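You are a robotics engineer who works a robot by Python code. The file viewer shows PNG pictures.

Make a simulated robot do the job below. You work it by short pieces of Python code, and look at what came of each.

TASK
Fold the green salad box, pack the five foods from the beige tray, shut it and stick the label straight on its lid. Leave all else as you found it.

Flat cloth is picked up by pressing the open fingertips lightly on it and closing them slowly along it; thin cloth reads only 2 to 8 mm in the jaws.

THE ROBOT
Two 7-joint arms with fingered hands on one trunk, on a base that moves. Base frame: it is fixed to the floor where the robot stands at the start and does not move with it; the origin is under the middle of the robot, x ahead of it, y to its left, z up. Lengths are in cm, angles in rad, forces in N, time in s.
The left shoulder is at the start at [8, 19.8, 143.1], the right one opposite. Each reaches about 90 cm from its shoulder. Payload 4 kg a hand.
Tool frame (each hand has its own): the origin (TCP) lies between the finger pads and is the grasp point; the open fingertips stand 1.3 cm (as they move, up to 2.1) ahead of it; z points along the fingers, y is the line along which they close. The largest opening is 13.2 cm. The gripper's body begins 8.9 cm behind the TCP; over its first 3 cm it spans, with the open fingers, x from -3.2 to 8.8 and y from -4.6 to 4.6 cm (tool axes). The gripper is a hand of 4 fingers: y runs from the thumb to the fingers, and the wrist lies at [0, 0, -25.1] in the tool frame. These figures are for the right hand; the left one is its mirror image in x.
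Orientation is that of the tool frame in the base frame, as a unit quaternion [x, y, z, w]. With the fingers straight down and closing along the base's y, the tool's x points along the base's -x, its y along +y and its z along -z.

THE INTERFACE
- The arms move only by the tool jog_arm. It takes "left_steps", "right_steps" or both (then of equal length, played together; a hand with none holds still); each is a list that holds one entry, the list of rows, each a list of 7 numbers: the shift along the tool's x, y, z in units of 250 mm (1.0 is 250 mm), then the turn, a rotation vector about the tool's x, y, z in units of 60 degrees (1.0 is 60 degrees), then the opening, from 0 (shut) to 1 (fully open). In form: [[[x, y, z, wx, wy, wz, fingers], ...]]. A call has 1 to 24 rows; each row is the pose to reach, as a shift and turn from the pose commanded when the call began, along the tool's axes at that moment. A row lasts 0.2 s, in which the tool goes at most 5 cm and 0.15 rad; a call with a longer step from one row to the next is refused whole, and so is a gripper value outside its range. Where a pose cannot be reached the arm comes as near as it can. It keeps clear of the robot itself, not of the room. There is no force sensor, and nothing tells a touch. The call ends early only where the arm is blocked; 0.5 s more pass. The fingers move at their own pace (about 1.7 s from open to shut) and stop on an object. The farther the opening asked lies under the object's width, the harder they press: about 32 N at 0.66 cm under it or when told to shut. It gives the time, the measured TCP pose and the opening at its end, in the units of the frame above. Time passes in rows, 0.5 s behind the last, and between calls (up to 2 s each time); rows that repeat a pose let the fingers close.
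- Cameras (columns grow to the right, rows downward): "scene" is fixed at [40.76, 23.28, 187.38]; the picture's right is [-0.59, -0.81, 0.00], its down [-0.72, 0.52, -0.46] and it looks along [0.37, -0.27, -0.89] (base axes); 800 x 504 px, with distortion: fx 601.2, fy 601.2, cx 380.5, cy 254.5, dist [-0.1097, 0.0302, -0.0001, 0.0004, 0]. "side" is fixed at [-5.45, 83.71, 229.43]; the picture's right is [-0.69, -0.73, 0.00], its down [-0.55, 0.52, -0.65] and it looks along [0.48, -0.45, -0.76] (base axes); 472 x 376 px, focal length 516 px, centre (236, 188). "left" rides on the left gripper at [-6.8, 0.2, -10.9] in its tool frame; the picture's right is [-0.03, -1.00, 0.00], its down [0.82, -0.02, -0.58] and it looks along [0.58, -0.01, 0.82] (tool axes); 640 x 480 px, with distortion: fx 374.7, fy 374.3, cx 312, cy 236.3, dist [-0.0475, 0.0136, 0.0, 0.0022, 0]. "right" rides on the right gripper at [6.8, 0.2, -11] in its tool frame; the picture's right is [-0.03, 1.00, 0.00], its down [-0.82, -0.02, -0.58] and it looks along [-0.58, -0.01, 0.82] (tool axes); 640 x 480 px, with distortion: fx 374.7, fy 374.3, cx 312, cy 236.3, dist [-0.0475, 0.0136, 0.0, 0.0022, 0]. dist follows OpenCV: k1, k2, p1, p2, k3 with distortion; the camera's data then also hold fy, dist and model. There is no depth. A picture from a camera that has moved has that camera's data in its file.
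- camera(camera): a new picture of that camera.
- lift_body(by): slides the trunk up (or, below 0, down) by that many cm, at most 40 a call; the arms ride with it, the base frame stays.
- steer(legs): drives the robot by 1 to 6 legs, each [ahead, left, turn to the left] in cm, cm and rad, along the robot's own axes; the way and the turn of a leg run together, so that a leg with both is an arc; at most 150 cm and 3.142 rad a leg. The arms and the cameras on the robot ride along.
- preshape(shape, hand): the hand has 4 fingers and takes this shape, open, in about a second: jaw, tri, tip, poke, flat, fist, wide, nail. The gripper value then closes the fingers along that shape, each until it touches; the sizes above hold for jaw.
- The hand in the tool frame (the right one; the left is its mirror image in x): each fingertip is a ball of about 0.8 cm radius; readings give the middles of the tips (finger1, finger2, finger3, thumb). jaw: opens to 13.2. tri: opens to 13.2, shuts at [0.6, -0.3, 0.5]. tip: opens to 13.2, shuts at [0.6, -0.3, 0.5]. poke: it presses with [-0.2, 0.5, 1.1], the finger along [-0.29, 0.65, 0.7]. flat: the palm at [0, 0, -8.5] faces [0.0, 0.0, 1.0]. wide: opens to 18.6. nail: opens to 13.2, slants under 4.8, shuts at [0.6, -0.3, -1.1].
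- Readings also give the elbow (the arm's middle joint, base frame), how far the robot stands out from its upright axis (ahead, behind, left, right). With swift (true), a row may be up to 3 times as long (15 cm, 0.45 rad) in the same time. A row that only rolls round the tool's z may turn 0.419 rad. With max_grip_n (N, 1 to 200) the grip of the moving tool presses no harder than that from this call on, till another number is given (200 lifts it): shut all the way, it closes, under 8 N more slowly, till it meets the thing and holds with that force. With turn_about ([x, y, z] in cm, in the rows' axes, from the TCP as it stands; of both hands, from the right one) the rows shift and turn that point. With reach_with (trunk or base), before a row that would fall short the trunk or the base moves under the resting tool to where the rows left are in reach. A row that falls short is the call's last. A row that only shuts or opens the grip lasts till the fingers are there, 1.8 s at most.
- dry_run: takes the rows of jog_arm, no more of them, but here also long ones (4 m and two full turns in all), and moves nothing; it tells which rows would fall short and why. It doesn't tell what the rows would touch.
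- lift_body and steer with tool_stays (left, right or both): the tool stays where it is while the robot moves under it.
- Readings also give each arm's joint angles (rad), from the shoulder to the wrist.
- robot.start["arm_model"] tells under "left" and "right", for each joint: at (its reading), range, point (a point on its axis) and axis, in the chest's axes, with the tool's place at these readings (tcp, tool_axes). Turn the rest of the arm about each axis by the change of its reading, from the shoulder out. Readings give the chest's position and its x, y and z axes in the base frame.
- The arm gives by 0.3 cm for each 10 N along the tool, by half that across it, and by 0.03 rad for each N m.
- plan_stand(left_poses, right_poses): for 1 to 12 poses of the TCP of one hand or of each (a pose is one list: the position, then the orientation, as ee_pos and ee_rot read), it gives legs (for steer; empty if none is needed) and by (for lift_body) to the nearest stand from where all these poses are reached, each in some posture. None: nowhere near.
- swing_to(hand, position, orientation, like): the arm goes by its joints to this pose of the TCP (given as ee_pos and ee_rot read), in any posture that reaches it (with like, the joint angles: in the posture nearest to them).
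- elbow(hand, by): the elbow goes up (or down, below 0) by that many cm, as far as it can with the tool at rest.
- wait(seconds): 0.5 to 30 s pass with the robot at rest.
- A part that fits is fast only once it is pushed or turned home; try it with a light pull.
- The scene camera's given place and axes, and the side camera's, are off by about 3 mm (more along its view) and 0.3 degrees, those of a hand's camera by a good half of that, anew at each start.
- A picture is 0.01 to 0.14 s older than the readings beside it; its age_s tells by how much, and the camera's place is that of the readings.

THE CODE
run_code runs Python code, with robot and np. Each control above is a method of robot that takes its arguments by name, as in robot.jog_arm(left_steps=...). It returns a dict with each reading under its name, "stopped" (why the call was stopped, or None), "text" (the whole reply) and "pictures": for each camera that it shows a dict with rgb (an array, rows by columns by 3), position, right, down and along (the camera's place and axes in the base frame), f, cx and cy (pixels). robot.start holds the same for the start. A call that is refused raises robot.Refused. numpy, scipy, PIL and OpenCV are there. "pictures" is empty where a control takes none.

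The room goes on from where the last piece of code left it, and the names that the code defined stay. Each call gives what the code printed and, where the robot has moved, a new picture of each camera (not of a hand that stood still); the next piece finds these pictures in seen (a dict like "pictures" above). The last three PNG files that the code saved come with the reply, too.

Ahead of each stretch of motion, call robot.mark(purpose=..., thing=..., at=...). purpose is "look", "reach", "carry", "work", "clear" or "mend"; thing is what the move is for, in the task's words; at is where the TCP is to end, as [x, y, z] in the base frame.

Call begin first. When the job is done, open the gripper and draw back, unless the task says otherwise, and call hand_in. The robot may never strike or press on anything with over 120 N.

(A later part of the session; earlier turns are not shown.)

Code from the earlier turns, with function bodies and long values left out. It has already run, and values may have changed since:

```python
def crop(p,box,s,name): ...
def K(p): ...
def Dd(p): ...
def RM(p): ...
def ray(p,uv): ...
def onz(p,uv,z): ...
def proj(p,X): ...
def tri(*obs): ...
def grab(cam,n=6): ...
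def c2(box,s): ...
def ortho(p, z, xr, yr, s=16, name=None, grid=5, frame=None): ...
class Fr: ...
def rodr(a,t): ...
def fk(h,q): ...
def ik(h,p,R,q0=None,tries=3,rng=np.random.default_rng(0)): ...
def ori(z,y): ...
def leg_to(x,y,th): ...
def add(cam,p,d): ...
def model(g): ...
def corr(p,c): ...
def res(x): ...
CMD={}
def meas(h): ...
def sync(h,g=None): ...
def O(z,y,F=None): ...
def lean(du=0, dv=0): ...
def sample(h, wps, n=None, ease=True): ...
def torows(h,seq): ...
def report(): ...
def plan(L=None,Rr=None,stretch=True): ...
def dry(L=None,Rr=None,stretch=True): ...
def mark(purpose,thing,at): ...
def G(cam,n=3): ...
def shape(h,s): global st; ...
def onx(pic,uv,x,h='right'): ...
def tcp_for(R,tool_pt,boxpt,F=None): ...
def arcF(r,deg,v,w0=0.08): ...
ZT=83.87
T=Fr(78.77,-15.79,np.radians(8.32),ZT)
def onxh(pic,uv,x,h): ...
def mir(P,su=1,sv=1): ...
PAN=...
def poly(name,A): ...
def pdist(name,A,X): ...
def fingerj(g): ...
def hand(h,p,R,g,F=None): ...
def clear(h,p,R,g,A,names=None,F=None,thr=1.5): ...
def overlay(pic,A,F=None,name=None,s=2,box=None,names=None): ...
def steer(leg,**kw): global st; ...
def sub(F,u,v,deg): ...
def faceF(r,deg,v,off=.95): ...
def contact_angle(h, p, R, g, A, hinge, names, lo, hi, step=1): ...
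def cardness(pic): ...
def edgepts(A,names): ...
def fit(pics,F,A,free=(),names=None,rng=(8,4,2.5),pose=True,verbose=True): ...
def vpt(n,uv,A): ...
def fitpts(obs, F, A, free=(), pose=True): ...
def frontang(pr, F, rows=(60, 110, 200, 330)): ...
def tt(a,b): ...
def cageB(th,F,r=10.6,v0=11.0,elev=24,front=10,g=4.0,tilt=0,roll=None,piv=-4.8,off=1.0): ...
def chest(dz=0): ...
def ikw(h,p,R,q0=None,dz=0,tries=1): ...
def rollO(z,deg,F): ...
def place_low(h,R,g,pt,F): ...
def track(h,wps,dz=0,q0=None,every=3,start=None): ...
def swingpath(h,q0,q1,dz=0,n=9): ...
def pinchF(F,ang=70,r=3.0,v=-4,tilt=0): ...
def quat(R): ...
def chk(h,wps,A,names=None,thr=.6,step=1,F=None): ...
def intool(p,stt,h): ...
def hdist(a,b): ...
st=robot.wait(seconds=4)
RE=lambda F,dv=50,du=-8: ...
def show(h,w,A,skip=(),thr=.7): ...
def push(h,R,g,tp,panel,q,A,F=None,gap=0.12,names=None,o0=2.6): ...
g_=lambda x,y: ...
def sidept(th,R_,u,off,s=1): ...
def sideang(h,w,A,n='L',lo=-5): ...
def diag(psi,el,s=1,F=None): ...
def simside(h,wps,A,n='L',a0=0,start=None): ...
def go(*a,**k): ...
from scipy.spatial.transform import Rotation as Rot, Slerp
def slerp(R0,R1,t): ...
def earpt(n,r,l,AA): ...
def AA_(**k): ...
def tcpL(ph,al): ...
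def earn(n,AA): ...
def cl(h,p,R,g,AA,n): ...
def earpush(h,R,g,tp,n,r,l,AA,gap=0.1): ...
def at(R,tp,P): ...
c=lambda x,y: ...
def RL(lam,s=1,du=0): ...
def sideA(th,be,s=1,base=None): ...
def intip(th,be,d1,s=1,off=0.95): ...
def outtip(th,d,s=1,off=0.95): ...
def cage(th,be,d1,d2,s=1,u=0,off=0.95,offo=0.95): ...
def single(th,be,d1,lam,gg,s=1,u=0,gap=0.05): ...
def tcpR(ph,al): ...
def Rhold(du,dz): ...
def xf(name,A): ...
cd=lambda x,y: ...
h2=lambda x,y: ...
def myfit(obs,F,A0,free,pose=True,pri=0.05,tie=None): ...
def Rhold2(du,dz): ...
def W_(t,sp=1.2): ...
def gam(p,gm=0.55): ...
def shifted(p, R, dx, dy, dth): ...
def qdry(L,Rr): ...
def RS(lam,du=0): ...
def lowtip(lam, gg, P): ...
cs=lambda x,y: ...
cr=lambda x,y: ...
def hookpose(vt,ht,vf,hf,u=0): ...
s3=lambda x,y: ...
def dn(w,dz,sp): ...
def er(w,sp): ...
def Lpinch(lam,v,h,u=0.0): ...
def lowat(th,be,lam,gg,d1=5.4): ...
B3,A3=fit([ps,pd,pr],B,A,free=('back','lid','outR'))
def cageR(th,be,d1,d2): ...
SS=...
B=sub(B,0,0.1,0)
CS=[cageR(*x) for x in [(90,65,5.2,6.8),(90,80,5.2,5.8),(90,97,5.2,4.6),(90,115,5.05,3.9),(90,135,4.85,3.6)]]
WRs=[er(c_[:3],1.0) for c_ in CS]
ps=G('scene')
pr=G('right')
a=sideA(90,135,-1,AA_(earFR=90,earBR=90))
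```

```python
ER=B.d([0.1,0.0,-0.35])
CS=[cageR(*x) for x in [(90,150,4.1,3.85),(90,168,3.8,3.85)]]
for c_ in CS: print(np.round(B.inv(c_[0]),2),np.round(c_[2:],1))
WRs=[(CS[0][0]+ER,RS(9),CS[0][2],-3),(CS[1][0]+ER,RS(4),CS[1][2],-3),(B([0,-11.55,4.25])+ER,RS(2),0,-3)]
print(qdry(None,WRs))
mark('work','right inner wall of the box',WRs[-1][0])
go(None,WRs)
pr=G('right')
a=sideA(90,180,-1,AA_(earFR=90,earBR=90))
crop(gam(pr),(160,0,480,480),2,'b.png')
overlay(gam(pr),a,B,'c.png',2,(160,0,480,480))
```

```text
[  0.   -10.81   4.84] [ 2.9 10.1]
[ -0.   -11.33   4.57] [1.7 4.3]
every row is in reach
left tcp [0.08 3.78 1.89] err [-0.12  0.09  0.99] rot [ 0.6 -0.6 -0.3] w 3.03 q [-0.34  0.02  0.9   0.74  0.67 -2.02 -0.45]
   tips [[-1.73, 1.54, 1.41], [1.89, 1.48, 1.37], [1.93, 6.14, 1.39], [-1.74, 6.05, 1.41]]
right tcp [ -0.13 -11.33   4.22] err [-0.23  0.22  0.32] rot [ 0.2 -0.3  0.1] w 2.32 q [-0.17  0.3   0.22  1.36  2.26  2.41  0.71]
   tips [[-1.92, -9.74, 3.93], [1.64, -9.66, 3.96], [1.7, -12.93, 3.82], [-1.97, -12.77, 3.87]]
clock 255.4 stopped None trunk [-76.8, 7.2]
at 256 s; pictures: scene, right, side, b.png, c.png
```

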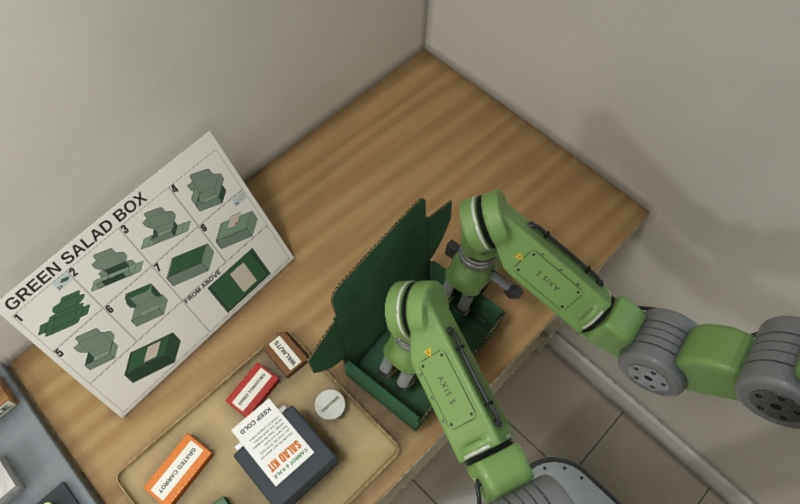

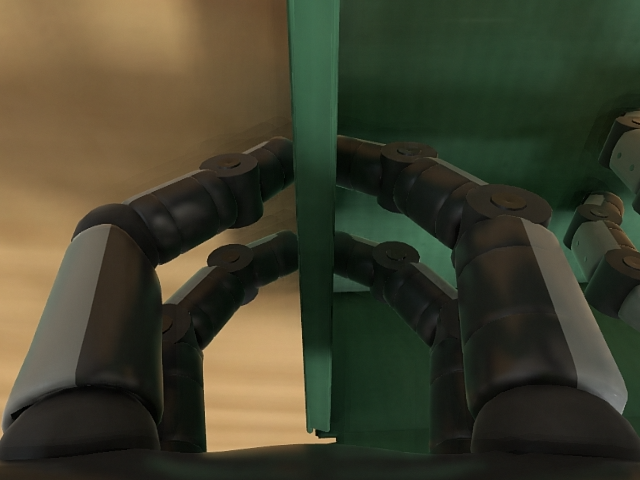

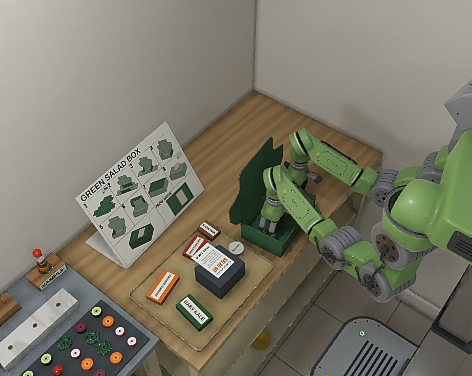

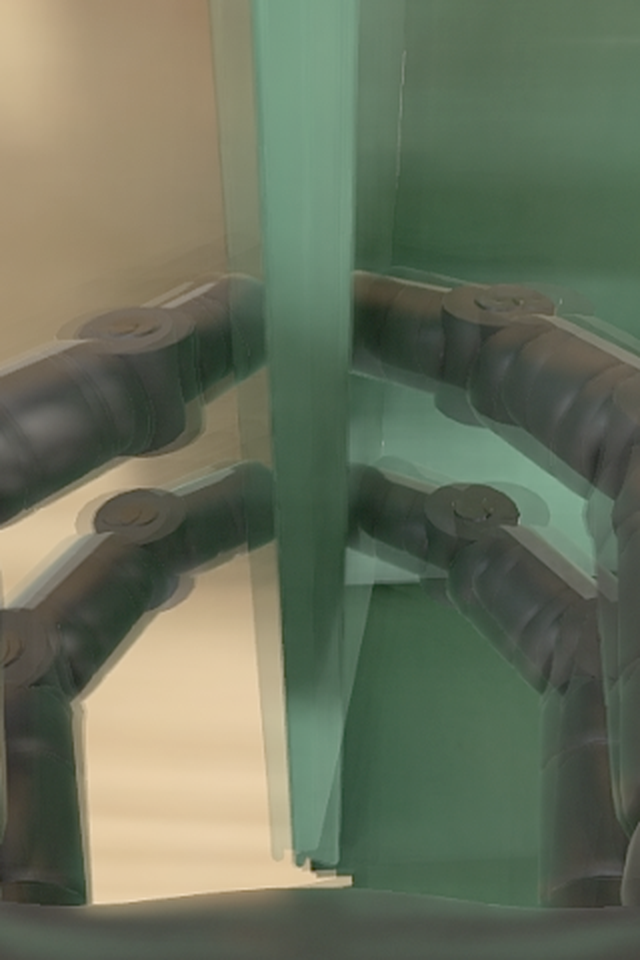

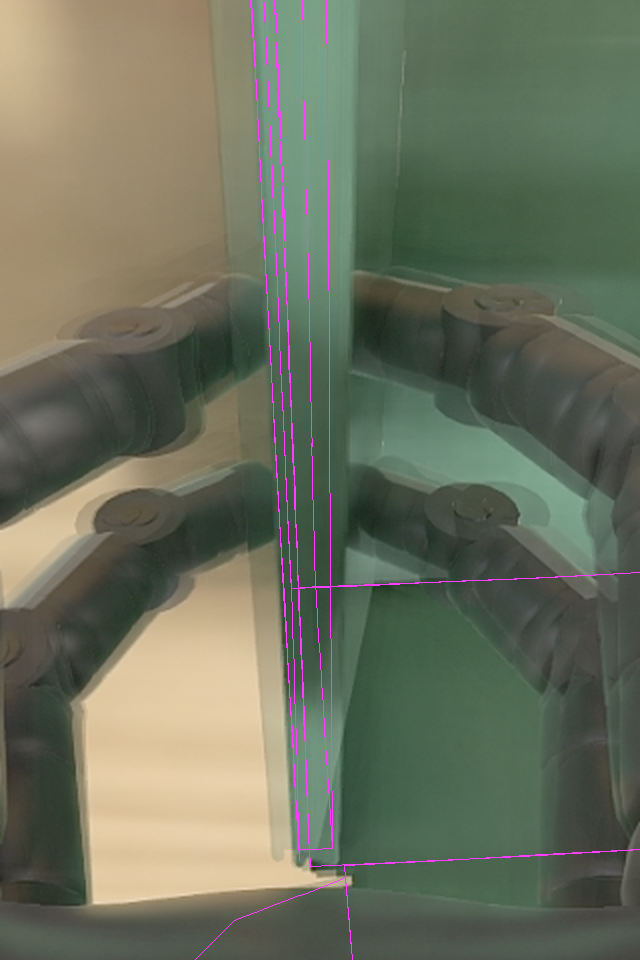

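```python
w=(B([0,-11.5,3.5])+ER,RS(-4),0,-4)
mark('work','right inner wall of the box',w[0])
go(None,[w])
pr=G('right')
crop(gam(pr),(160,0,480,480),2,'b.png')
overlay(gam(pr),a,B,'c.png',2,(160,0,480,480))
```

```text
left tcp [0.05 3.77 1.91] err [-0.16  0.08  1.01] rot [ 0.7 -0.5 -0.3] w 3.03 q [-0.33  0.03  0.9   0.73  0.68 -2.02 -0.45]
   tips [[-1.71, 1.4, 1.38], [1.86, 1.47, 1.38], [1.89, 6.13, 1.41], [-1.78, 6.04, 1.44]]
right tcp [ -0.03 -11.65   3.93] err [-0.13 -0.15  0.78] rot [ 0.2 -0.5 -0.2] w 1.7 q [-0.22  0.31  0.22  1.34  2.17  2.39  0.75]
   tips [[-1.84, -10.79, 3.73], [1.72, -10.86, 3.73], [1.78, -12.79, 3.84], [-1.78, -12.6, 3.8]]
clock 257.5 stopped None trunk [-76.8, 7.2]
at 257 s; pictures: scene, right, side, b.png, c.png
```

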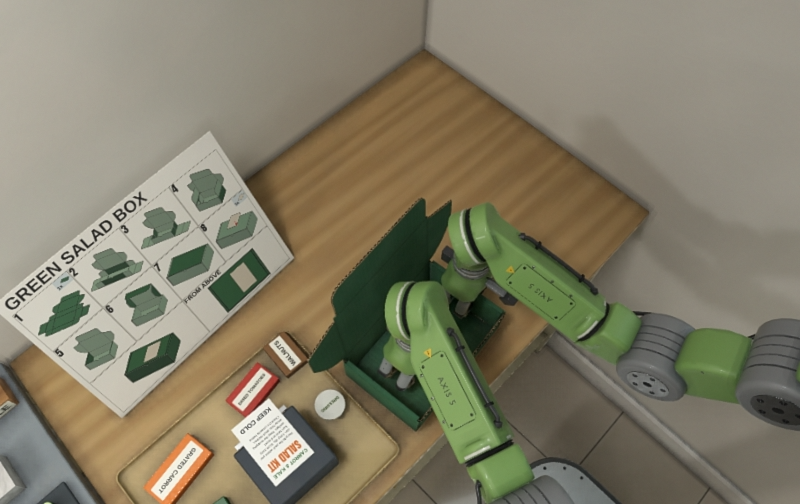

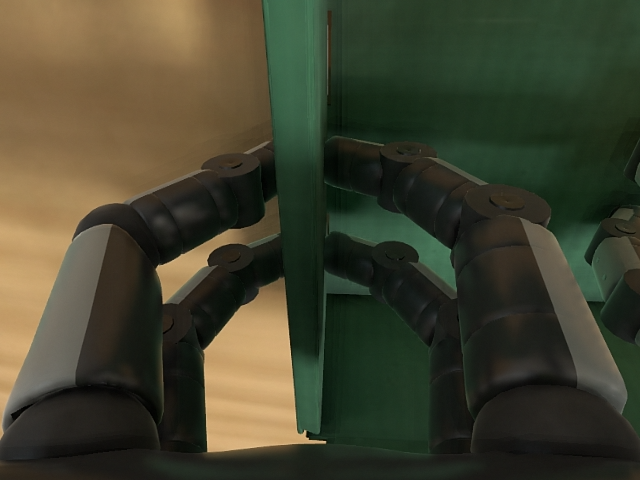

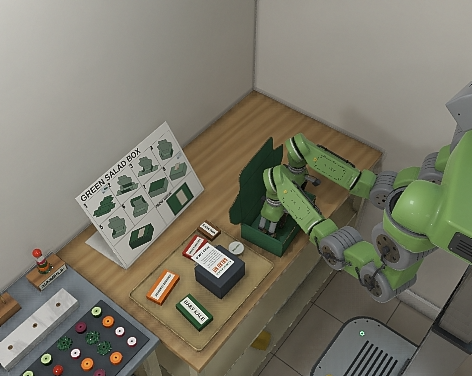

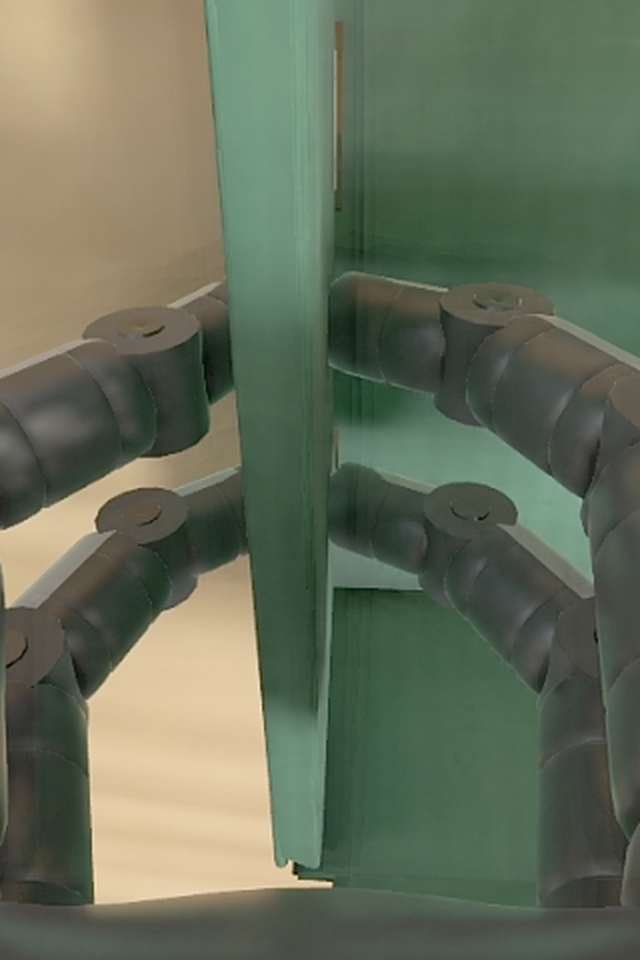

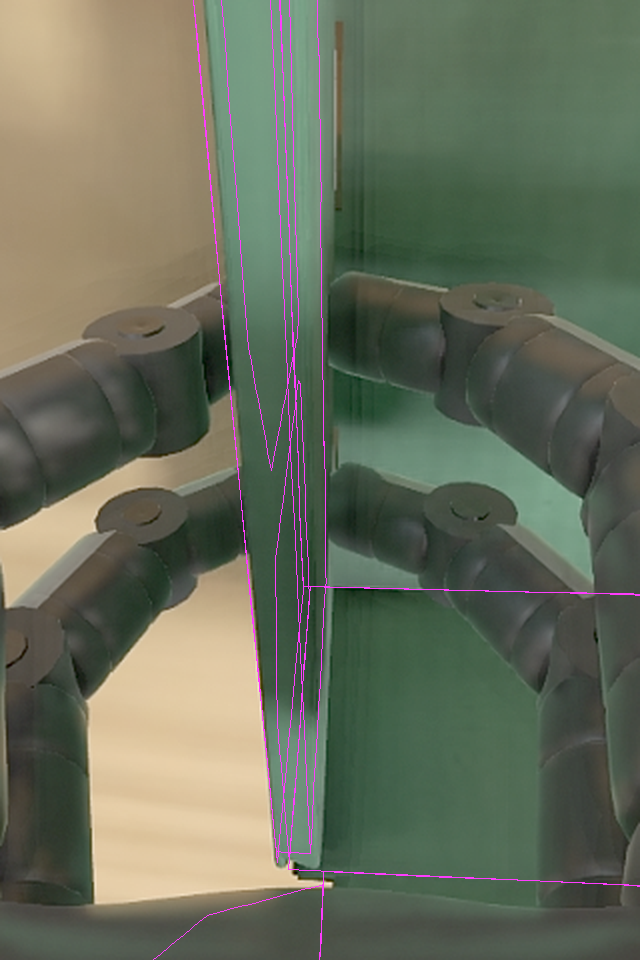

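```python
ps=G('scene'); pd=G('side')
A=sideA(90,180,-1,AA_(earFR=90,earBR=90,front=88,back=87))
ortho(ps,ZT+2.5,(-25,12),(26,72),22,'a.png',5,T)
ortho(pd,ZT+2.5,(-25,12),(26,72),22,'b.png',5,T)
crop(ps,(100,310,420,504),3,'c.png')
print(T.inv(B([0,0,0])),np.degrees(np.arctan2(B.R[1,0],B.R[0,0]))-8.32, T.inv(np.array(st['chest position'])))
```

```text
[-12.742  15.787   0.   ] 6.700913102648272 [-65.604  15.597  52.01 ]
at 257 s; pictures: a.png, b.png, c.png
```

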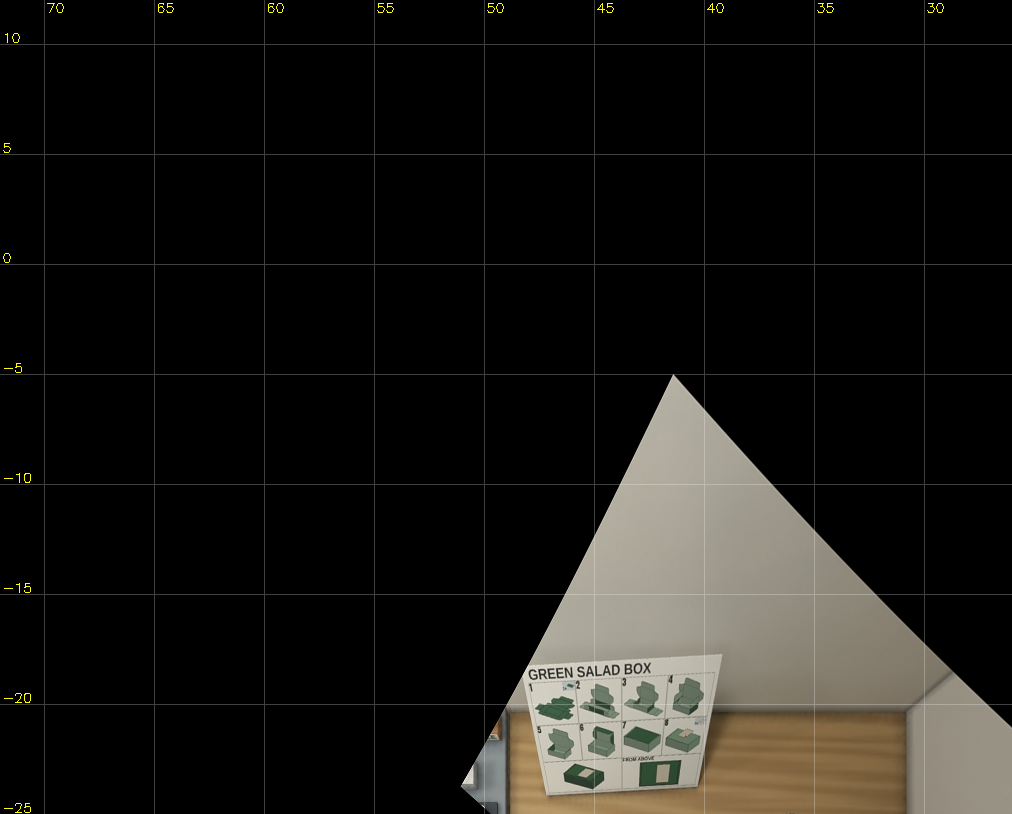

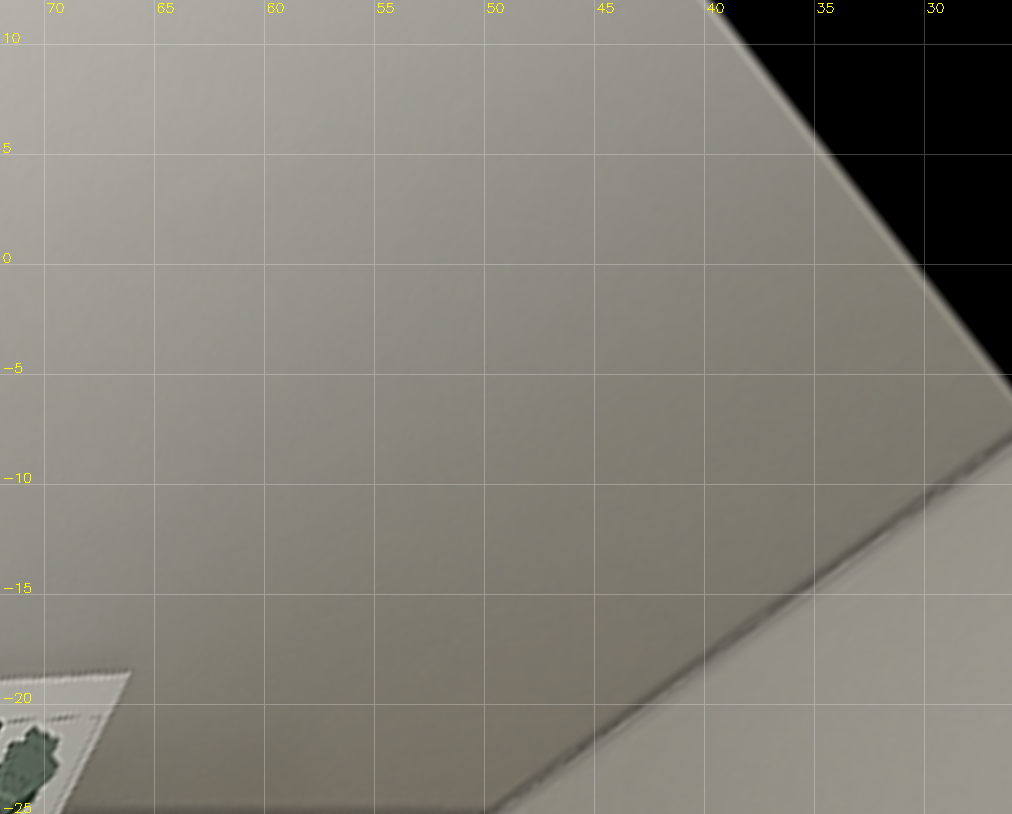

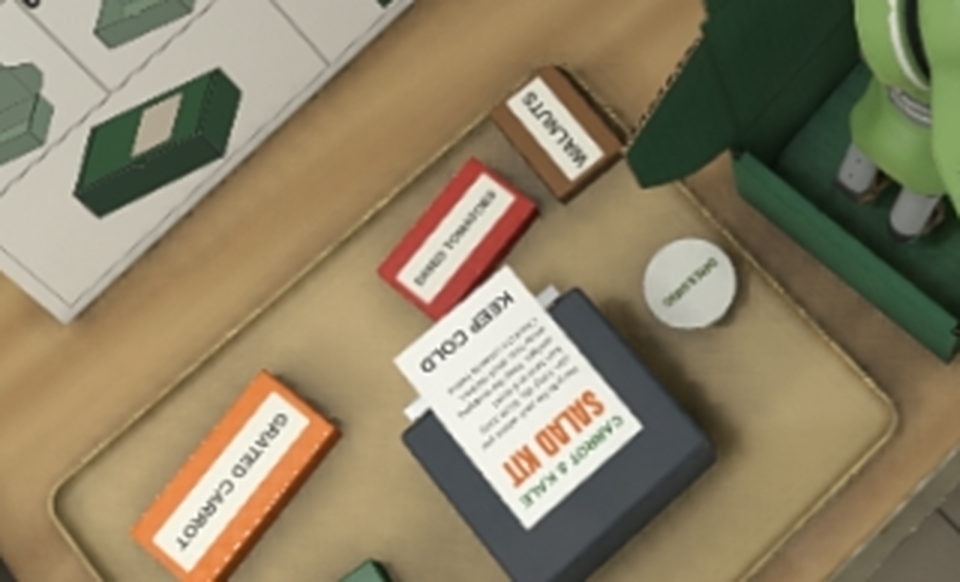

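```python
ortho(ps,2.5,(-25,12),(26,72),22,'a.png',5,T)
ortho(pd,2.5,(-25,12),(26,72),22,'b.png',5,T)
crop(pd,(130,215,280,345),7,'c.png')
```

```text
at 257 s; pictures: a.png, b.png, c.png
```

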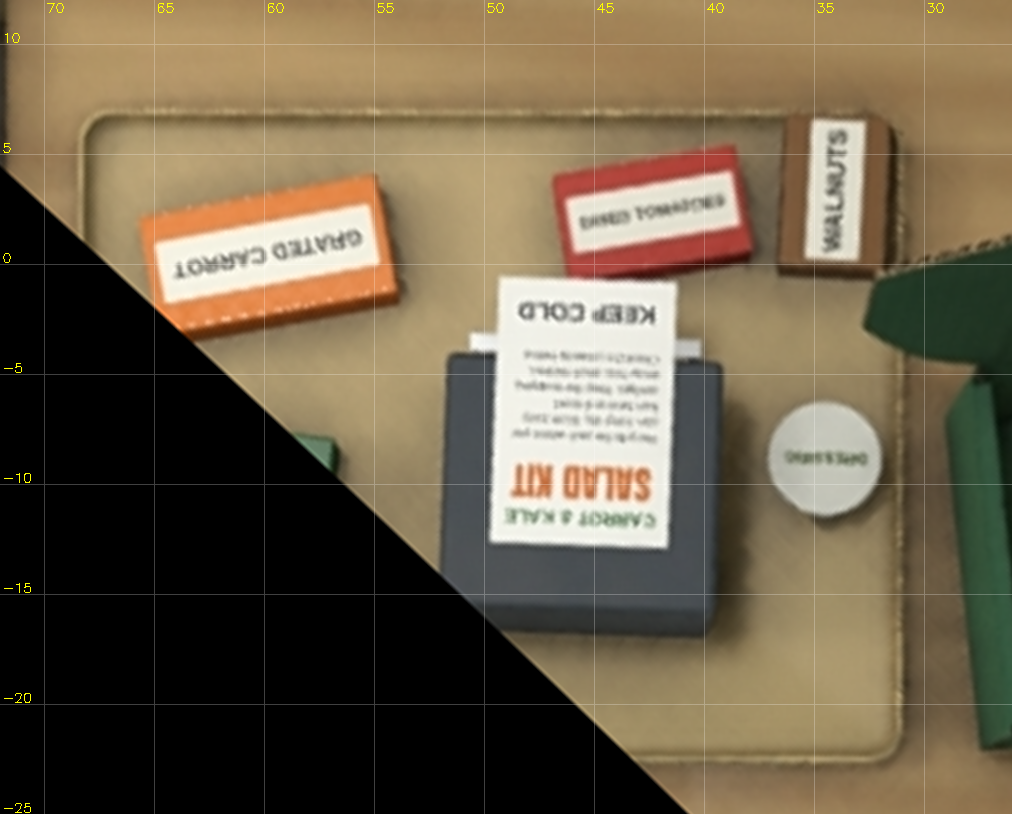

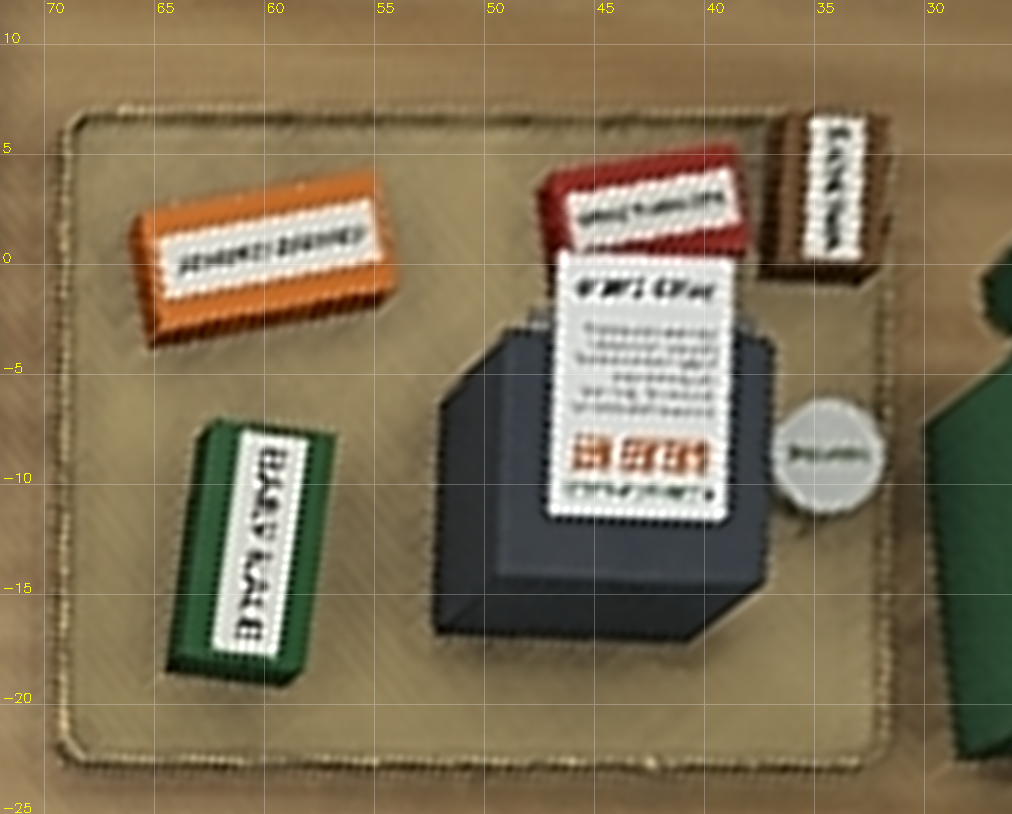

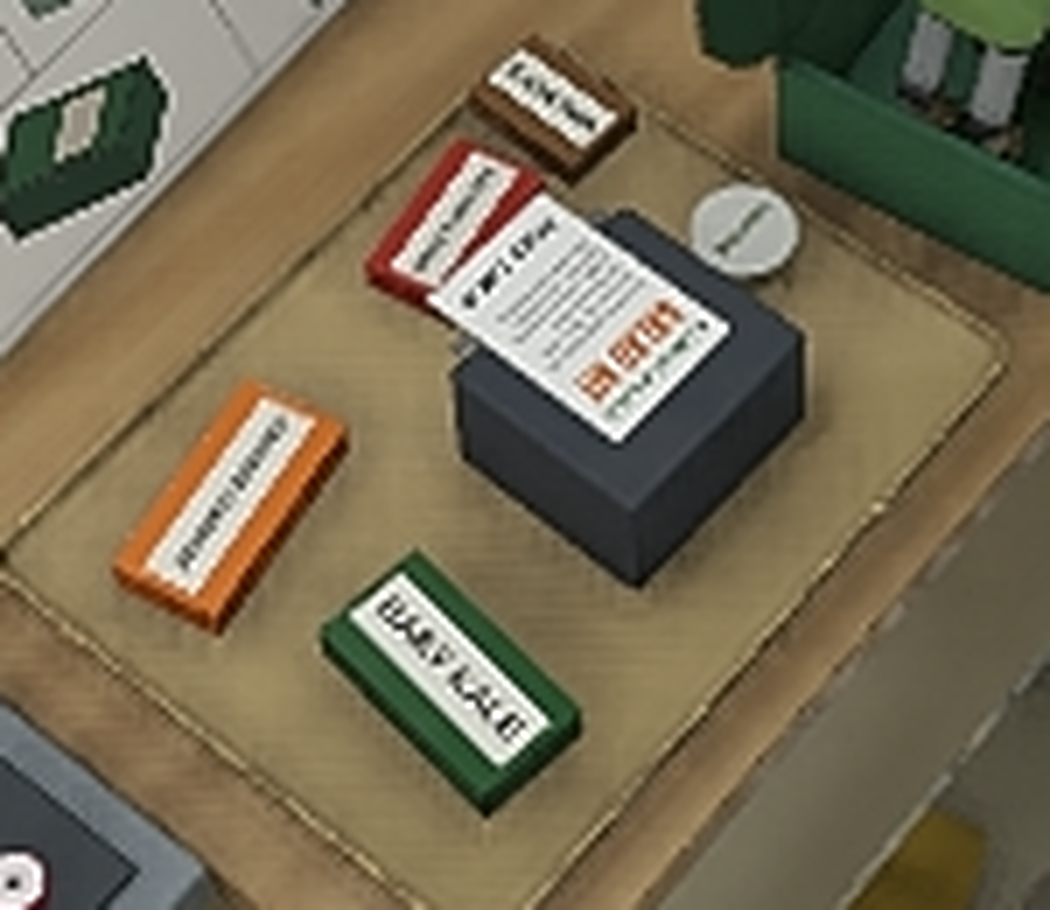

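```python
def RV_(yaw,du=0,dv=0,F=None):
    F=F or T; a_=np.radians(yaw)
    return O(lean(du,dv),[np.sin(a_),-np.cos(a_),0],F)   # left hand, tool x at this yaw
FO={'kale':(-12.7,60.2,-7.6),'carrot':(0.8,59.8,99.6),'walnuts':(3.35,34.0,88),'cup':(-8.8,34.5,90),'tomatoes':(2.3,42.4,9.7)}
qL=np.array(st['left_joint angles'])
P_=[(k,T([v[0],v[1],2.2]),RV_(v[2])) for k,v in FO.items()]+[(k+'hi',T([v[0],v[1],14]),RV_(v[2])) for k,v in FO.items() if k in('carrot','walnuts')]+[('boxR',T([-9,2,4.5]),RV_(0)),('boxRhi',T([-12,2,13]),RV_(0))]
def shiftedT(p,R,dx,dy,dth=0):
    c=np.array(st['chest position']); c2=c+T.d([dx,dy,0]); Q=Rot.from_euler('z',-dth,degrees=True).as_matrix()
    return c+Q@(p-c2), Q@R
for mv in [(0,0),(5,0),(5,5),(8,5),(10,5)]:
    for dz in (0,-8,-15):
        o=[]
        for nm,p,R in P_:
            e,q=ikw('left',*shiftedT(p,R,*mv),qL,dz)
            o.append('%s %.1f(%.2f,%.2f)'%(nm[:5],e,q[3],q[5]))
        print(mv,dz,' '.join(o))
r=robot.plan_stand(left_poses=[list(map(float,p))+list(map(float,quat(R))) for nm,p,R in P_]); print(r['text'])
```

```text
(0, 0) 0 kale 0.0(0.69,-2.00) carro 2.1(0.33,-1.45) walnu 0.7(0.33,-1.51) cup 0.0(0.53,-1.94) tomat 0.3(0.33,-1.53) carro 0.0(0.31,-1.83) walnu 0.0(0.27,-1.97) boxR 0.0(0.37,-1.77) boxRh 0.0(0.42,-2.15)
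(0, 0) -8 kale 0.0(0.73,-2.30) carro 0.5(0.33,-1.69) walnu 0.0(0.29,-1.86) cup 0.0(0.45,-2.15) tomat 0.0(0.40,-1.94) carro 0.0(0.24,-2.08) walnu 0.0(0.17,-2.16) boxR 0.0(0.39,-2.06) boxRh 0.0(0.31,-2.35)
(0, 0) -15 kale 0.0(0.65,-2.53) carro 0.0(0.28,-1.95) walnu 0.0(0.24,-2.06) cup 0.0(0.29,-2.30) tomat 0.0(0.40,-2.17) carro 0.0(0.17,-2.23) walnu 0.0(0.06,-2.29) boxR 0.0(0.33,-2.25) boxRh 0.0(0.13,-2.47)
(5, 0) 0 kale 0.0(0.85,-2.10) carro 0.0(0.33,-1.67) walnu 0.0(0.37,-1.78) cup 0.0(0.67,-2.01) tomat 0.0(0.50,-1.85) carro 0.0(0.30,-2.07) walnu 0.0(0.30,-2.12) boxR 0.0(0.48,-1.93) boxRh 0.0(0.48,-2.24)
(5, 0) -8 kale 0.0(0.86,-2.40) carro 0.0(0.33,-1.96) walnu 0.0(0.34,-2.03) cup 0.0(0.57,-2.21) tomat 0.0(0.53,-2.14) carro 0.0(0.19,-2.25) walnu 0.0(0.14,-2.28) boxR 0.0(0.45,-2.18) boxRh 0.0(0.31,-2.42)
(5, 0) -15 kale 0.0(0.73,-2.62) carro 0.0(0.27,-2.15) walnu 0.0(0.24,-2.19) cup 0.0(0.46,-2.39) tomat 0.0(0.48,-2.35) carro 0.0(0.06,-2.38) walnu 0.0(0.06,-2.47) boxR 0.0(0.34,-2.35) boxRh 0.0(0.09,-2.54)
(5, 5) 0 kale 0.0(0.92,-2.14) carro 0.0(0.36,-1.76) walnu 0.0(0.36,-1.77) cup 0.0(0.64,-1.99) tomat 0.0(0.51,-1.87) carro 0.0(0.31,-2.11) walnu 0.0(0.28,-2.11) boxR 0.0(0.39,-1.82) boxRh 0.0(0.42,-2.16)
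(5, 5) -8 kale 0.0(0.92,-2.44) carro 0.0(0.35,-2.01) walnu 0.0(0.33,-2.01) cup 0.0(0.54,-2.19) tomat 0.0(0.53,-2.14) carro 0.0(0.17,-2.28) walnu 0.0(0.12,-2.27) boxR 0.0(0.39,-2.08) boxRh 0.0(0.29,-2.35)
(5, 5) -15 kale 0.0(0.75,-2.64) carro 0.0(0.26,-2.19) walnu 0.0(0.23,-2.18) cup 0.0(0.43,-2.38) tomat 0.0(0.47,-2.35) carro 0.0(0.06,-2.44) walnu 0.0(0.06,-2.46) boxR 0.0(0.31,-2.26) boxRh 0.0(0.16,-2.51)
(8, 5) 0 kale 0.0(1.02,-2.18) carro 0.0(0.43,-1.85) walnu 0.0(0.42,-1.85) cup 0.0(0.74,-2.02) tomat 0.0(0.60,-1.95) carro 0.0(0.34,-2.18) walnu 0.0(0.31,-2.17) boxR 0.0(0.45,-1.90) boxRh 0.0(0.45,-2.21)
(8, 5) -8 kale 0.0(1.01,-2.48) carro 0.0(0.39,-2.08) walnu 0.0(0.37,-2.08) cup 0.0(0.63,-2.21) tomat 0.0(0.61,-2.22) carro 0.0(0.16,-2.33) walnu 0.0(0.11,-2.32) boxR 0.0(0.42,-2.15) boxRh 0.0(0.28,-2.39)
(8, 5) -15 kale 0.0(0.81,-2.67) carro 0.0(0.28,-2.25) walnu 0.0(0.24,-2.23) cup 0.0(0.65,-2.51) tomat 0.0(0.51,-2.42) carro 0.0(0.06,-2.52) walnu 0.0(0.06,-2.54) boxR 0.0(0.32,-2.32) boxRh 0.0(0.08,-2.50)
(10, 5) 0 kale 0.0(1.08,-2.20) carro 0.0(0.48,-1.89) walnu 0.0(0.46,-1.89) cup 0.0(0.80,-2.04) tomat 0.0(0.67,-2.00) carro 0.0(0.37,-2.21) walnu 0.0(0.33,-2.20) boxR 0.0(0.48,-1.94) boxRh 0.0(0.46,-2.23)
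(10, 5) -8 kale 0.0(1.07,-2.51) carro 0.0(0.43,-2.12) walnu 0.0(0.40,-2.11) cup 0.0(0.70,-2.23) tomat 0.0(0.66,-2.26) carro 0.0(0.16,-2.36) walnu 0.0(0.16,-2.37) boxR 0.0(0.44,-2.18) boxRh 0.0(0.31,-2.42)
(10, 5) -15 kale 0.0(0.86,-2.69) carro 0.0(0.30,-2.28) walnu 0.0(0.25,-2.26) cup 0.0(0.78,-2.58) tomat 0.0(0.53,-2.45) carro 0.0(0.06,-2.56) walnu 0.0(0.06,-2.58) boxR 0.0(0.32,-2.35) boxRh 0.0(0.07,-2.53)
legs: [[7.5, 7.5, 0.0], [0.0, 0.0, -0.524]]
by: -10.0
at 257 s; pictures: scene, side
```

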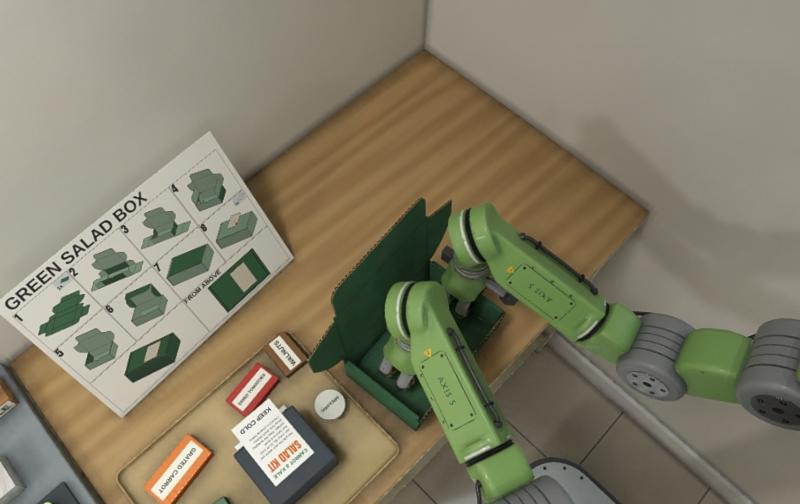

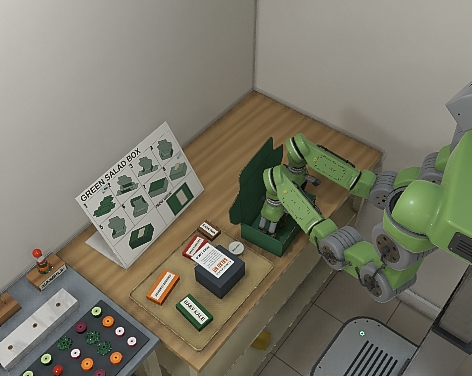

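```python
def flap_pose(s,delta,psi,F,AA=None,sd=(10.0,3.9),tilt=10):
    """pinch of a dust flap from its far edge; s=+1 left, -1 right; psi: lid angle"""
    a=dict(AA or A); k='dustL' if s>0 else 'dustR'; a[k]=delta; a['lid']=psi
    S0,D0=15.05+sd[0],11.1+sd[1]
    P=np.array(vpt(k,(S0,s*D0),a)); es=np.array(vpt(k,(S0+1,s*D0),a))-P; ed=np.array(vpt(k,(S0,s*(D0+1)),a))-P
    t=np.radians(tilt); z=-(es*np.cos(t)+ed*np.sin(t)); cam=ed*np.cos(t)-es*np.sin(t)
    x=-cam if s>0 else cam
    R=F.R@np.c_[x,np.cross(z,x),z]
    return F(P-0.5*z),R
qR=np.array(st['right_joint angles'])
for ub in (-7,-2):
  for mv,dz in [((6,0),0),((6,0),7),((0,0),0),((0,0),7)]:
    F=sub(T,ub,5,0); o=[]
    for s,h,q0 in ((1,'left',qL),(-1,'right',qR)):
        q=q0
        for de,psi in [(0,0),(50,0),(95,3),(95,25),(95,45)]:
            p,R=flap_pose(s,de,psi,F)
            e,q=ikw(h,*shiftedT(p,R,*mv),q,dz)
            o.append('%.1f(%.1f,%.1f,%.1f,%.1f)'%(e,q[3],q[4],q[5],q[6]))
        o.append('\n      ')
    print(ub,mv,dz,' '.join(o))
```

```text
-7 (6, 0) 0 0.0(0.7,1.2,-2.5,-1.9) 0.0(0.8,1.0,-2.4,-1.0) 0.0(0.7,0.8,-2.3,-0.2) 0.0(1.3,0.3,-1.9,-0.4) 0.0(1.5,-0.2,-1.4,-0.3) 
       0.0(0.6,2.3,2.6,-1.2) 0.0(1.0,2.1,2.8,-0.4) 0.0(1.4,1.9,2.8,0.4) 0.0(2.0,2.4,2.1,0.9) 0.0(2.2,2.8,1.3,1.3) 
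      
-7 (6, 0) 7 0.0(0.7,1.0,-2.3,-2.1) 0.0(0.8,0.9,-2.2,-1.2) 0.0(0.8,0.6,-2.1,-0.4) 0.0(1.3,0.2,-1.7,-0.4) 0.0(1.4,-0.3,-1.2,-0.3) 
       0.0(0.9,2.4,2.5,-1.1) 0.0(1.3,2.3,2.5,-0.2) 0.0(1.5,2.2,2.5,0.7) 0.0(2.0,2.6,1.8,1.1) 0.6(2.2,2.8,1.0,1.4) 
      
-7 (0, 0) 0 0.0(0.5,1.0,-2.2,-2.1) 0.0(0.6,0.9,-2.3,-1.2) 0.0(0.6,0.7,-2.2,-0.4) 0.0(1.1,0.3,-1.8,-0.5) 0.0(1.4,-0.2,-1.3,-0.5) 
       0.0(0.6,2.4,2.4,-1.0) 0.0(1.1,2.2,2.6,-0.3) 0.0(1.4,2.0,2.7,0.5) 0.0(1.9,2.4,2.1,0.9) 0.0(2.1,2.8,1.3,1.3) 
      
-7 (0, 0) 7 0.0(0.4,0.8,-2.0,-2.3) 0.0(0.7,0.8,-2.0,-1.3) 0.0(0.7,0.6,-2.0,-0.5) 0.0(1.2,0.2,-1.7,-0.5) 0.0(1.4,-0.3,-1.1,-0.4) 
       0.0(0.6,2.6,2.1,-0.9) 0.0(1.1,2.4,2.3,-0.1) 0.0(1.4,2.3,2.3,0.8) 0.0(1.8,2.6,1.8,1.1) 0.5(2.0,2.8,1.0,1.4) 
      
-2 (6, 0) 0 0.0(0.5,1.0,-2.3,-2.1) 0.0(0.6,0.9,-2.3,-1.2) 0.0(0.6,0.7,-2.2,-0.3) 0.0(1.2,0.3,-1.8,-0.5) 0.0(1.4,-0.2,-1.3,-0.4) 
       0.0(0.6,2.4,2.4,-1.1) 0.0(1.1,2.2,2.7,-0.3) 0.0(1.4,2.0,2.7,0.5) 0.0(1.9,2.4,2.1,0.9) 0.0(2.1,2.8,1.3,1.3) 
      
-2 (6, 0) 7 0.0(0.5,0.9,-2.0,-2.3) 0.0(0.7,0.8,-2.1,-1.3) 0.0(0.7,0.6,-2.0,-0.4) 0.0(1.2,0.2,-1.7,-0.5) 0.0(1.4,-0.3,-1.2,-0.4) 
       0.0(0.7,2.5,2.2,-0.9) 0.0(1.2,2.4,2.4,-0.1) 0.0(1.4,2.3,2.3,0.8) 0.0(1.9,2.6,1.8,1.1) 0.5(2.1,2.8,1.0,1.4) 
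      
-2 (0, 0) 0 1.4(0.3,0.8,-1.8,-2.4) 1.4(0.1,0.6,-1.6,-1.6) 2.5(0.1,0.4,-1.5,-0.7) 9.7(0.1,0.1,-1.4,-0.4) 13.2(0.1,-0.7,-1.3,0.4) 
       1.5(0.3,2.7,1.9,-0.8) 0.0(0.9,2.4,2.3,-0.1) 0.0(1.2,2.2,2.4,0.7) 0.0(1.8,2.5,2.0,1.0) 0.0(2.0,2.8,1.3,1.3) 
      
-2 (0, 0) 7 2.3(0.3,0.7,-1.6,-2.5) 0.5(0.1,0.5,-1.4,-1.7) 1.6(0.1,0.3,-1.3,-0.7) 8.4(0.1,-0.1,-1.2,-0.4) 10.6(0.1,-1.1,-1.1,0.6) 
       2.4(0.3,2.8,1.7,-0.7) 0.0(0.8,2.6,2.1,0.1) 0.0(1.1,2.4,2.1,0.9) 0.0(1.7,2.6,1.7,1.1) 0.5(1.9,2.8,1.0,1.4)
at 257 s; pictures: none, as the robot has not moved
```

```python
import inspect
print(A)
print(FO)
print(PAN.keys() if hasattr(PAN,'keys') else PAN)
report()
for c in ['scene','side','left','right']:
    p=G(c)
    from PIL import Image
    if c!='side': Image.fromarray(p['rgb']).save(f'/tmp/{c}.png')
```

```text
{'front': 88, 'back': 87, 'lid': 0, 'earBL': 90, 'earFL': 90, 'outL': 90, 'earBR': 90, 'earFR': 90, 'topL': 90.0, 'inL': 90.0, 'roll': 0, 'rpiv': 12.1, 'outR': 90, 'topR': 90.0, 'inR': 90.0}
{'kale': (-12.7, 60.2, -7.6), 'carrot': (0.8, 59.8, 99.6), 'walnuts': (3.35, 34.0, 88), 'cup': (-8.8, 34.5, 90), 'tomatoes': (2.3, 42.4, 9.7)}
dict_keys(['base', 'front', 'back', 'lid', 'tuck', 'earFL', 'earBL', 'dustL', 'outL', 'topL', 'inL', 'earFR', 'earBR', 'dustR', 'outR', 'topR', 'inR'])
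left tcp [0.05 3.77 1.91] err [-0.16  0.08  1.01] rot [ 0.7 -0.5 -0.3] w 3.03 q [-0.33  0.03  0.9   0.73  0.68 -2.02 -0.45]
   tips [[-1.71, 1.4, 1.38], [1.86, 1.47, 1.38], [1.89, 6.13, 1.41], [-1.78, 6.04, 1.44]]
right tcp [ -0.03 -11.65   3.93] err [-0.13 -0.15  0.78] rot [ 0.2 -0.5 -0.2] w 1.7 q [-0.22  0.31  0.22  1.34  2.17  2.39  0.75]
   tips [[-1.84, -10.79, 3.73], [1.72, -10.86, 3.73], [1.78, -12.79, 3.84], [-1.78, -12.6, 3.8]]
clock 257.5 stopped None trunk [-76.8, 7.2]
at 257 s; pictures: scene.png, left.png, right.png
```

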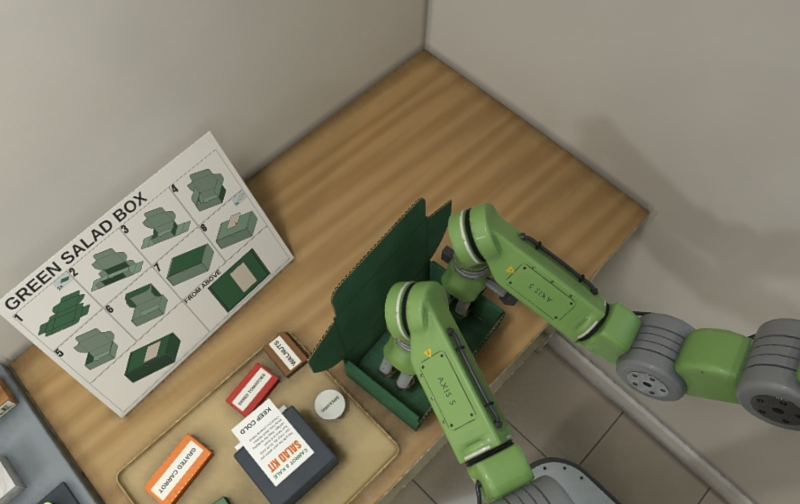

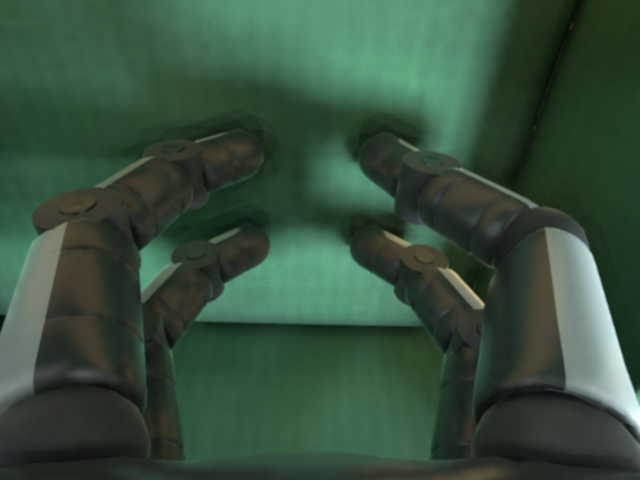

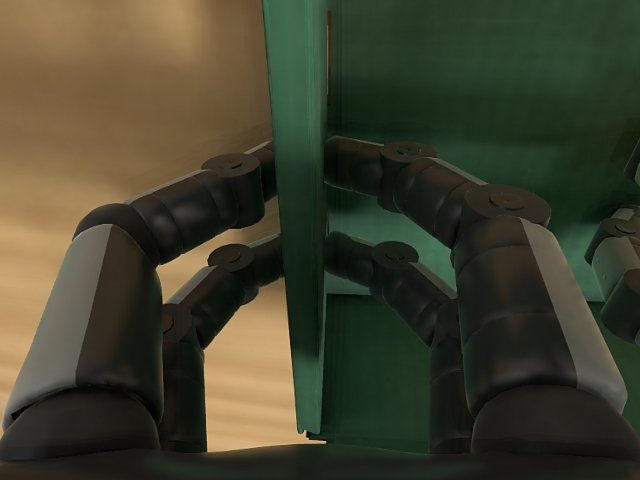

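```python
print([k for k in st.keys()])
for k in st:
    if 'stand' in k or 'ahead' in k: print(k,st[k])
B2=sub(T,-7.5,5.0,0)
pr=B.inv(CMD['right'][0]); Rr_rel=B.R.T@CMD['right'][1]
print(pr)
pr2=pr.copy(); pr2[2]=3.7
Lw=[(B([0.05,4.2,12.5]),RL(1),4.0,-4),(T([-16,34,15.5]),RV_(0),6.5,4.0),(T([-18.7,60.2,14]),RV_(-7.6),8.5,4.0)]
Rw=[(B(pr2),B.R@Rr_rel,0,-4),(B2(pr2),B2.R@Rr_rel,0,-9),(B2(pr2),B2.R@Rr_rel,0,-1),(B2(pr2),B2.R@Rr_rel,4.4,-2)]
print(len(sample('left',Lw)),len(sample('right',Rw)))
print(dry(Lw,Rw,stretch=False)['text'][:400])
chk('left',Lw[:1],A)
```

```text
['stopped', 'text', 'clock', 'left_ee_pos', 'left_ee_rot', 'left_gripper_width', 'left_shape', 'left_fingertips', 'left_joint angles', 'left_elbow', 'right_ee_pos', 'right_ee_rot', 'right_gripper_width', 'right_shape', 'right_fingertips', 'right_joint angles', 'right_elbow', "right joints allow a turn about the tool's z of", 'trunk travel left (down, up)', 'robot x, y, heading', 'stands out', 'chest position', 'chest axes', 'pictures']
stands out [59.7, 27.5, 28.3, 28.0]
[  0.1  -11.5    3.15]
15 16
16 rows: every row is in reach
left fingertips at the last pose, as now bent (base frame): [[49.7, 38.5, 97.7], [53.3, 38.7, 97.7], [53.3, 43.3, 97.7], [49.7, 43.2, 97.7]]
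right fingertips at the last pose, as now bent (base frame): [[70.4, -22.8, 87.6], [74.0, -22.3, 87.6], [74.3, -24.2, 87.6], [70.7, -24.6, 87.6]]
every row is in reach
left fingertips at the last pose, as now bent (base frame): [[49.7, 38.5, 97.7], [53.3, 38.7, 97.7], [53.3, 43.3, 97.7], [49.7, 43.2, 97.7]]
right fingertips at the last pose, as now bent (base frame): [[70.4, -22.8, 87.6], [74.0, -22.3, 87.6], [74.3, -24.2, 87.6], [70.7, -24.6, 87.6]]
at 257 s; pictures: scene, side
```

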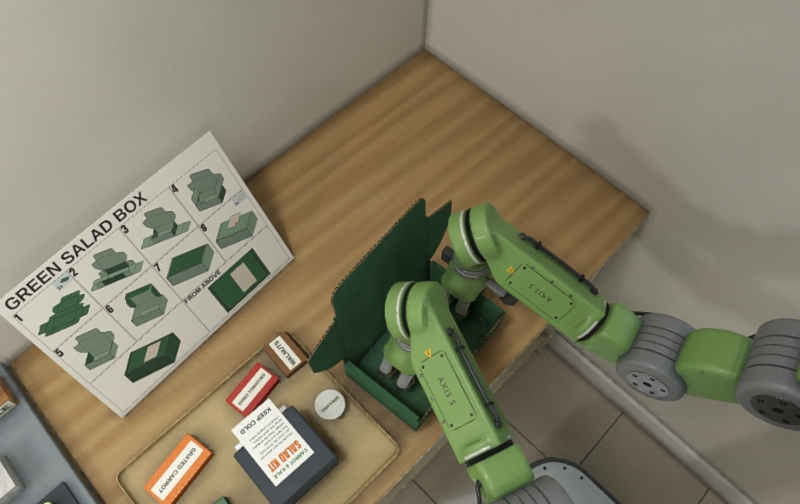

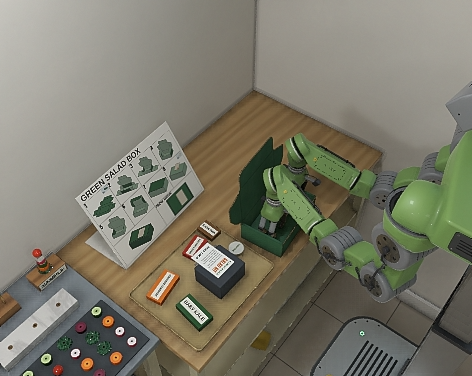

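```python
x,y,t=st['robot x, y, heading'];print(x,y,t,T.inv([x,y,0]), T.inv(st['chest position']))
p=G('side');crop(p,(220,240,472,376),4,'/tmp/a.png')
for z in (20,25,30):
    print(z,[T.inv(onz(p,uv,z)).round(1) for uv in [(335,335),(352,318),(395,316),(410,322)]])
```

```text
11.99 -9.81 0.137 [-65.212  15.58  -83.87 ] [-65.604  15.597  52.01 ]
20 [array([-42.2,   8.3, -63.9]), array([-44. ,  -3.1, -63.9]), array([-58.4, -15.6, -63.9]), array([-64.9, -17. , -63.9])]
25 [array([-42.9,  10.8, -58.9]), array([-44.6,  -0.4, -58.9]), array([-58.7, -12.6, -58.9]), array([-65. , -14. , -58.9])]
30 [array([-43.5,  13.2, -53.9]), array([-45.2,   2.3, -53.9]), array([-58.9,  -9.6, -53.9]), array([-65.1, -10.9, -53.9])]
at 257 s; pictures: a.png
```

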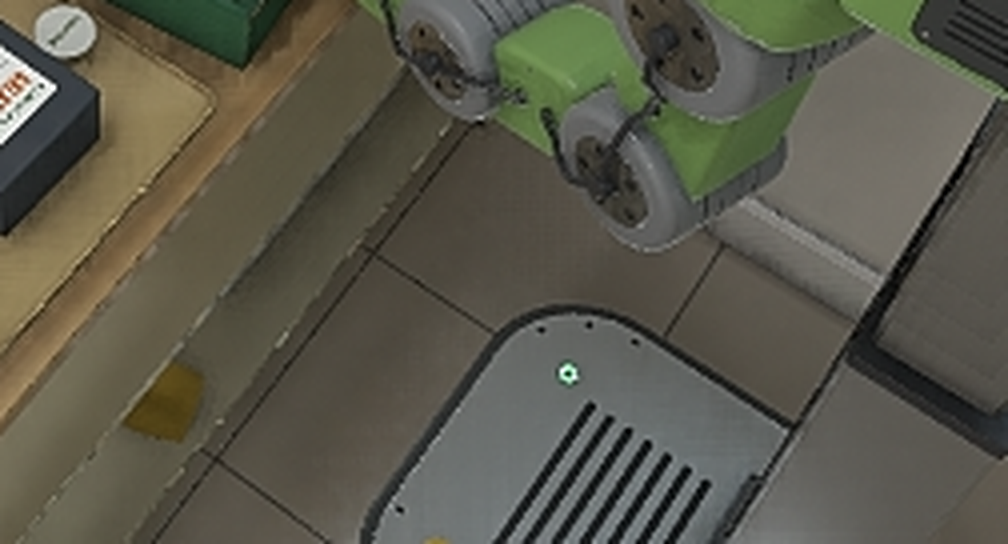

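```python
mark('carry','green salad box',B2(pr2))
go(Lw,Rw,stretch=False)
Bold=B; B=B2
```

```text
left tcp [-0.77 44.67 14.49] err [-0.03 -0.14  0.49] rot [ 0.4 -0.2 -0.1] w 8.35 q [ 0.57 -0.07  1.22  0.8   1.   -2.53 -1.27]
   tips [[-3.77, 40.31, 13.88], [-0.27, 39.35, 13.9], [2.26, 49.01, 14.06], [-1.26, 50.01, 14.1]]
right tcp [  2.52 -22.73   3.73] err [-0.19  0.03  0.03] rot [0.2 0.  0.3] w 4.41 q [0.01 0.42 0.19 1.22 2.24 2.29 0.7 ]
   tips [[1.07, -19.73, 3.06], [4.7, -19.98, 3.09], [4.02, -25.91, 3.35], [0.43, -25.48, 3.34]]
clock 262.6 stopped None trunk [-76.8, 7.2]
at 263 s; pictures: scene, right, left, side
```

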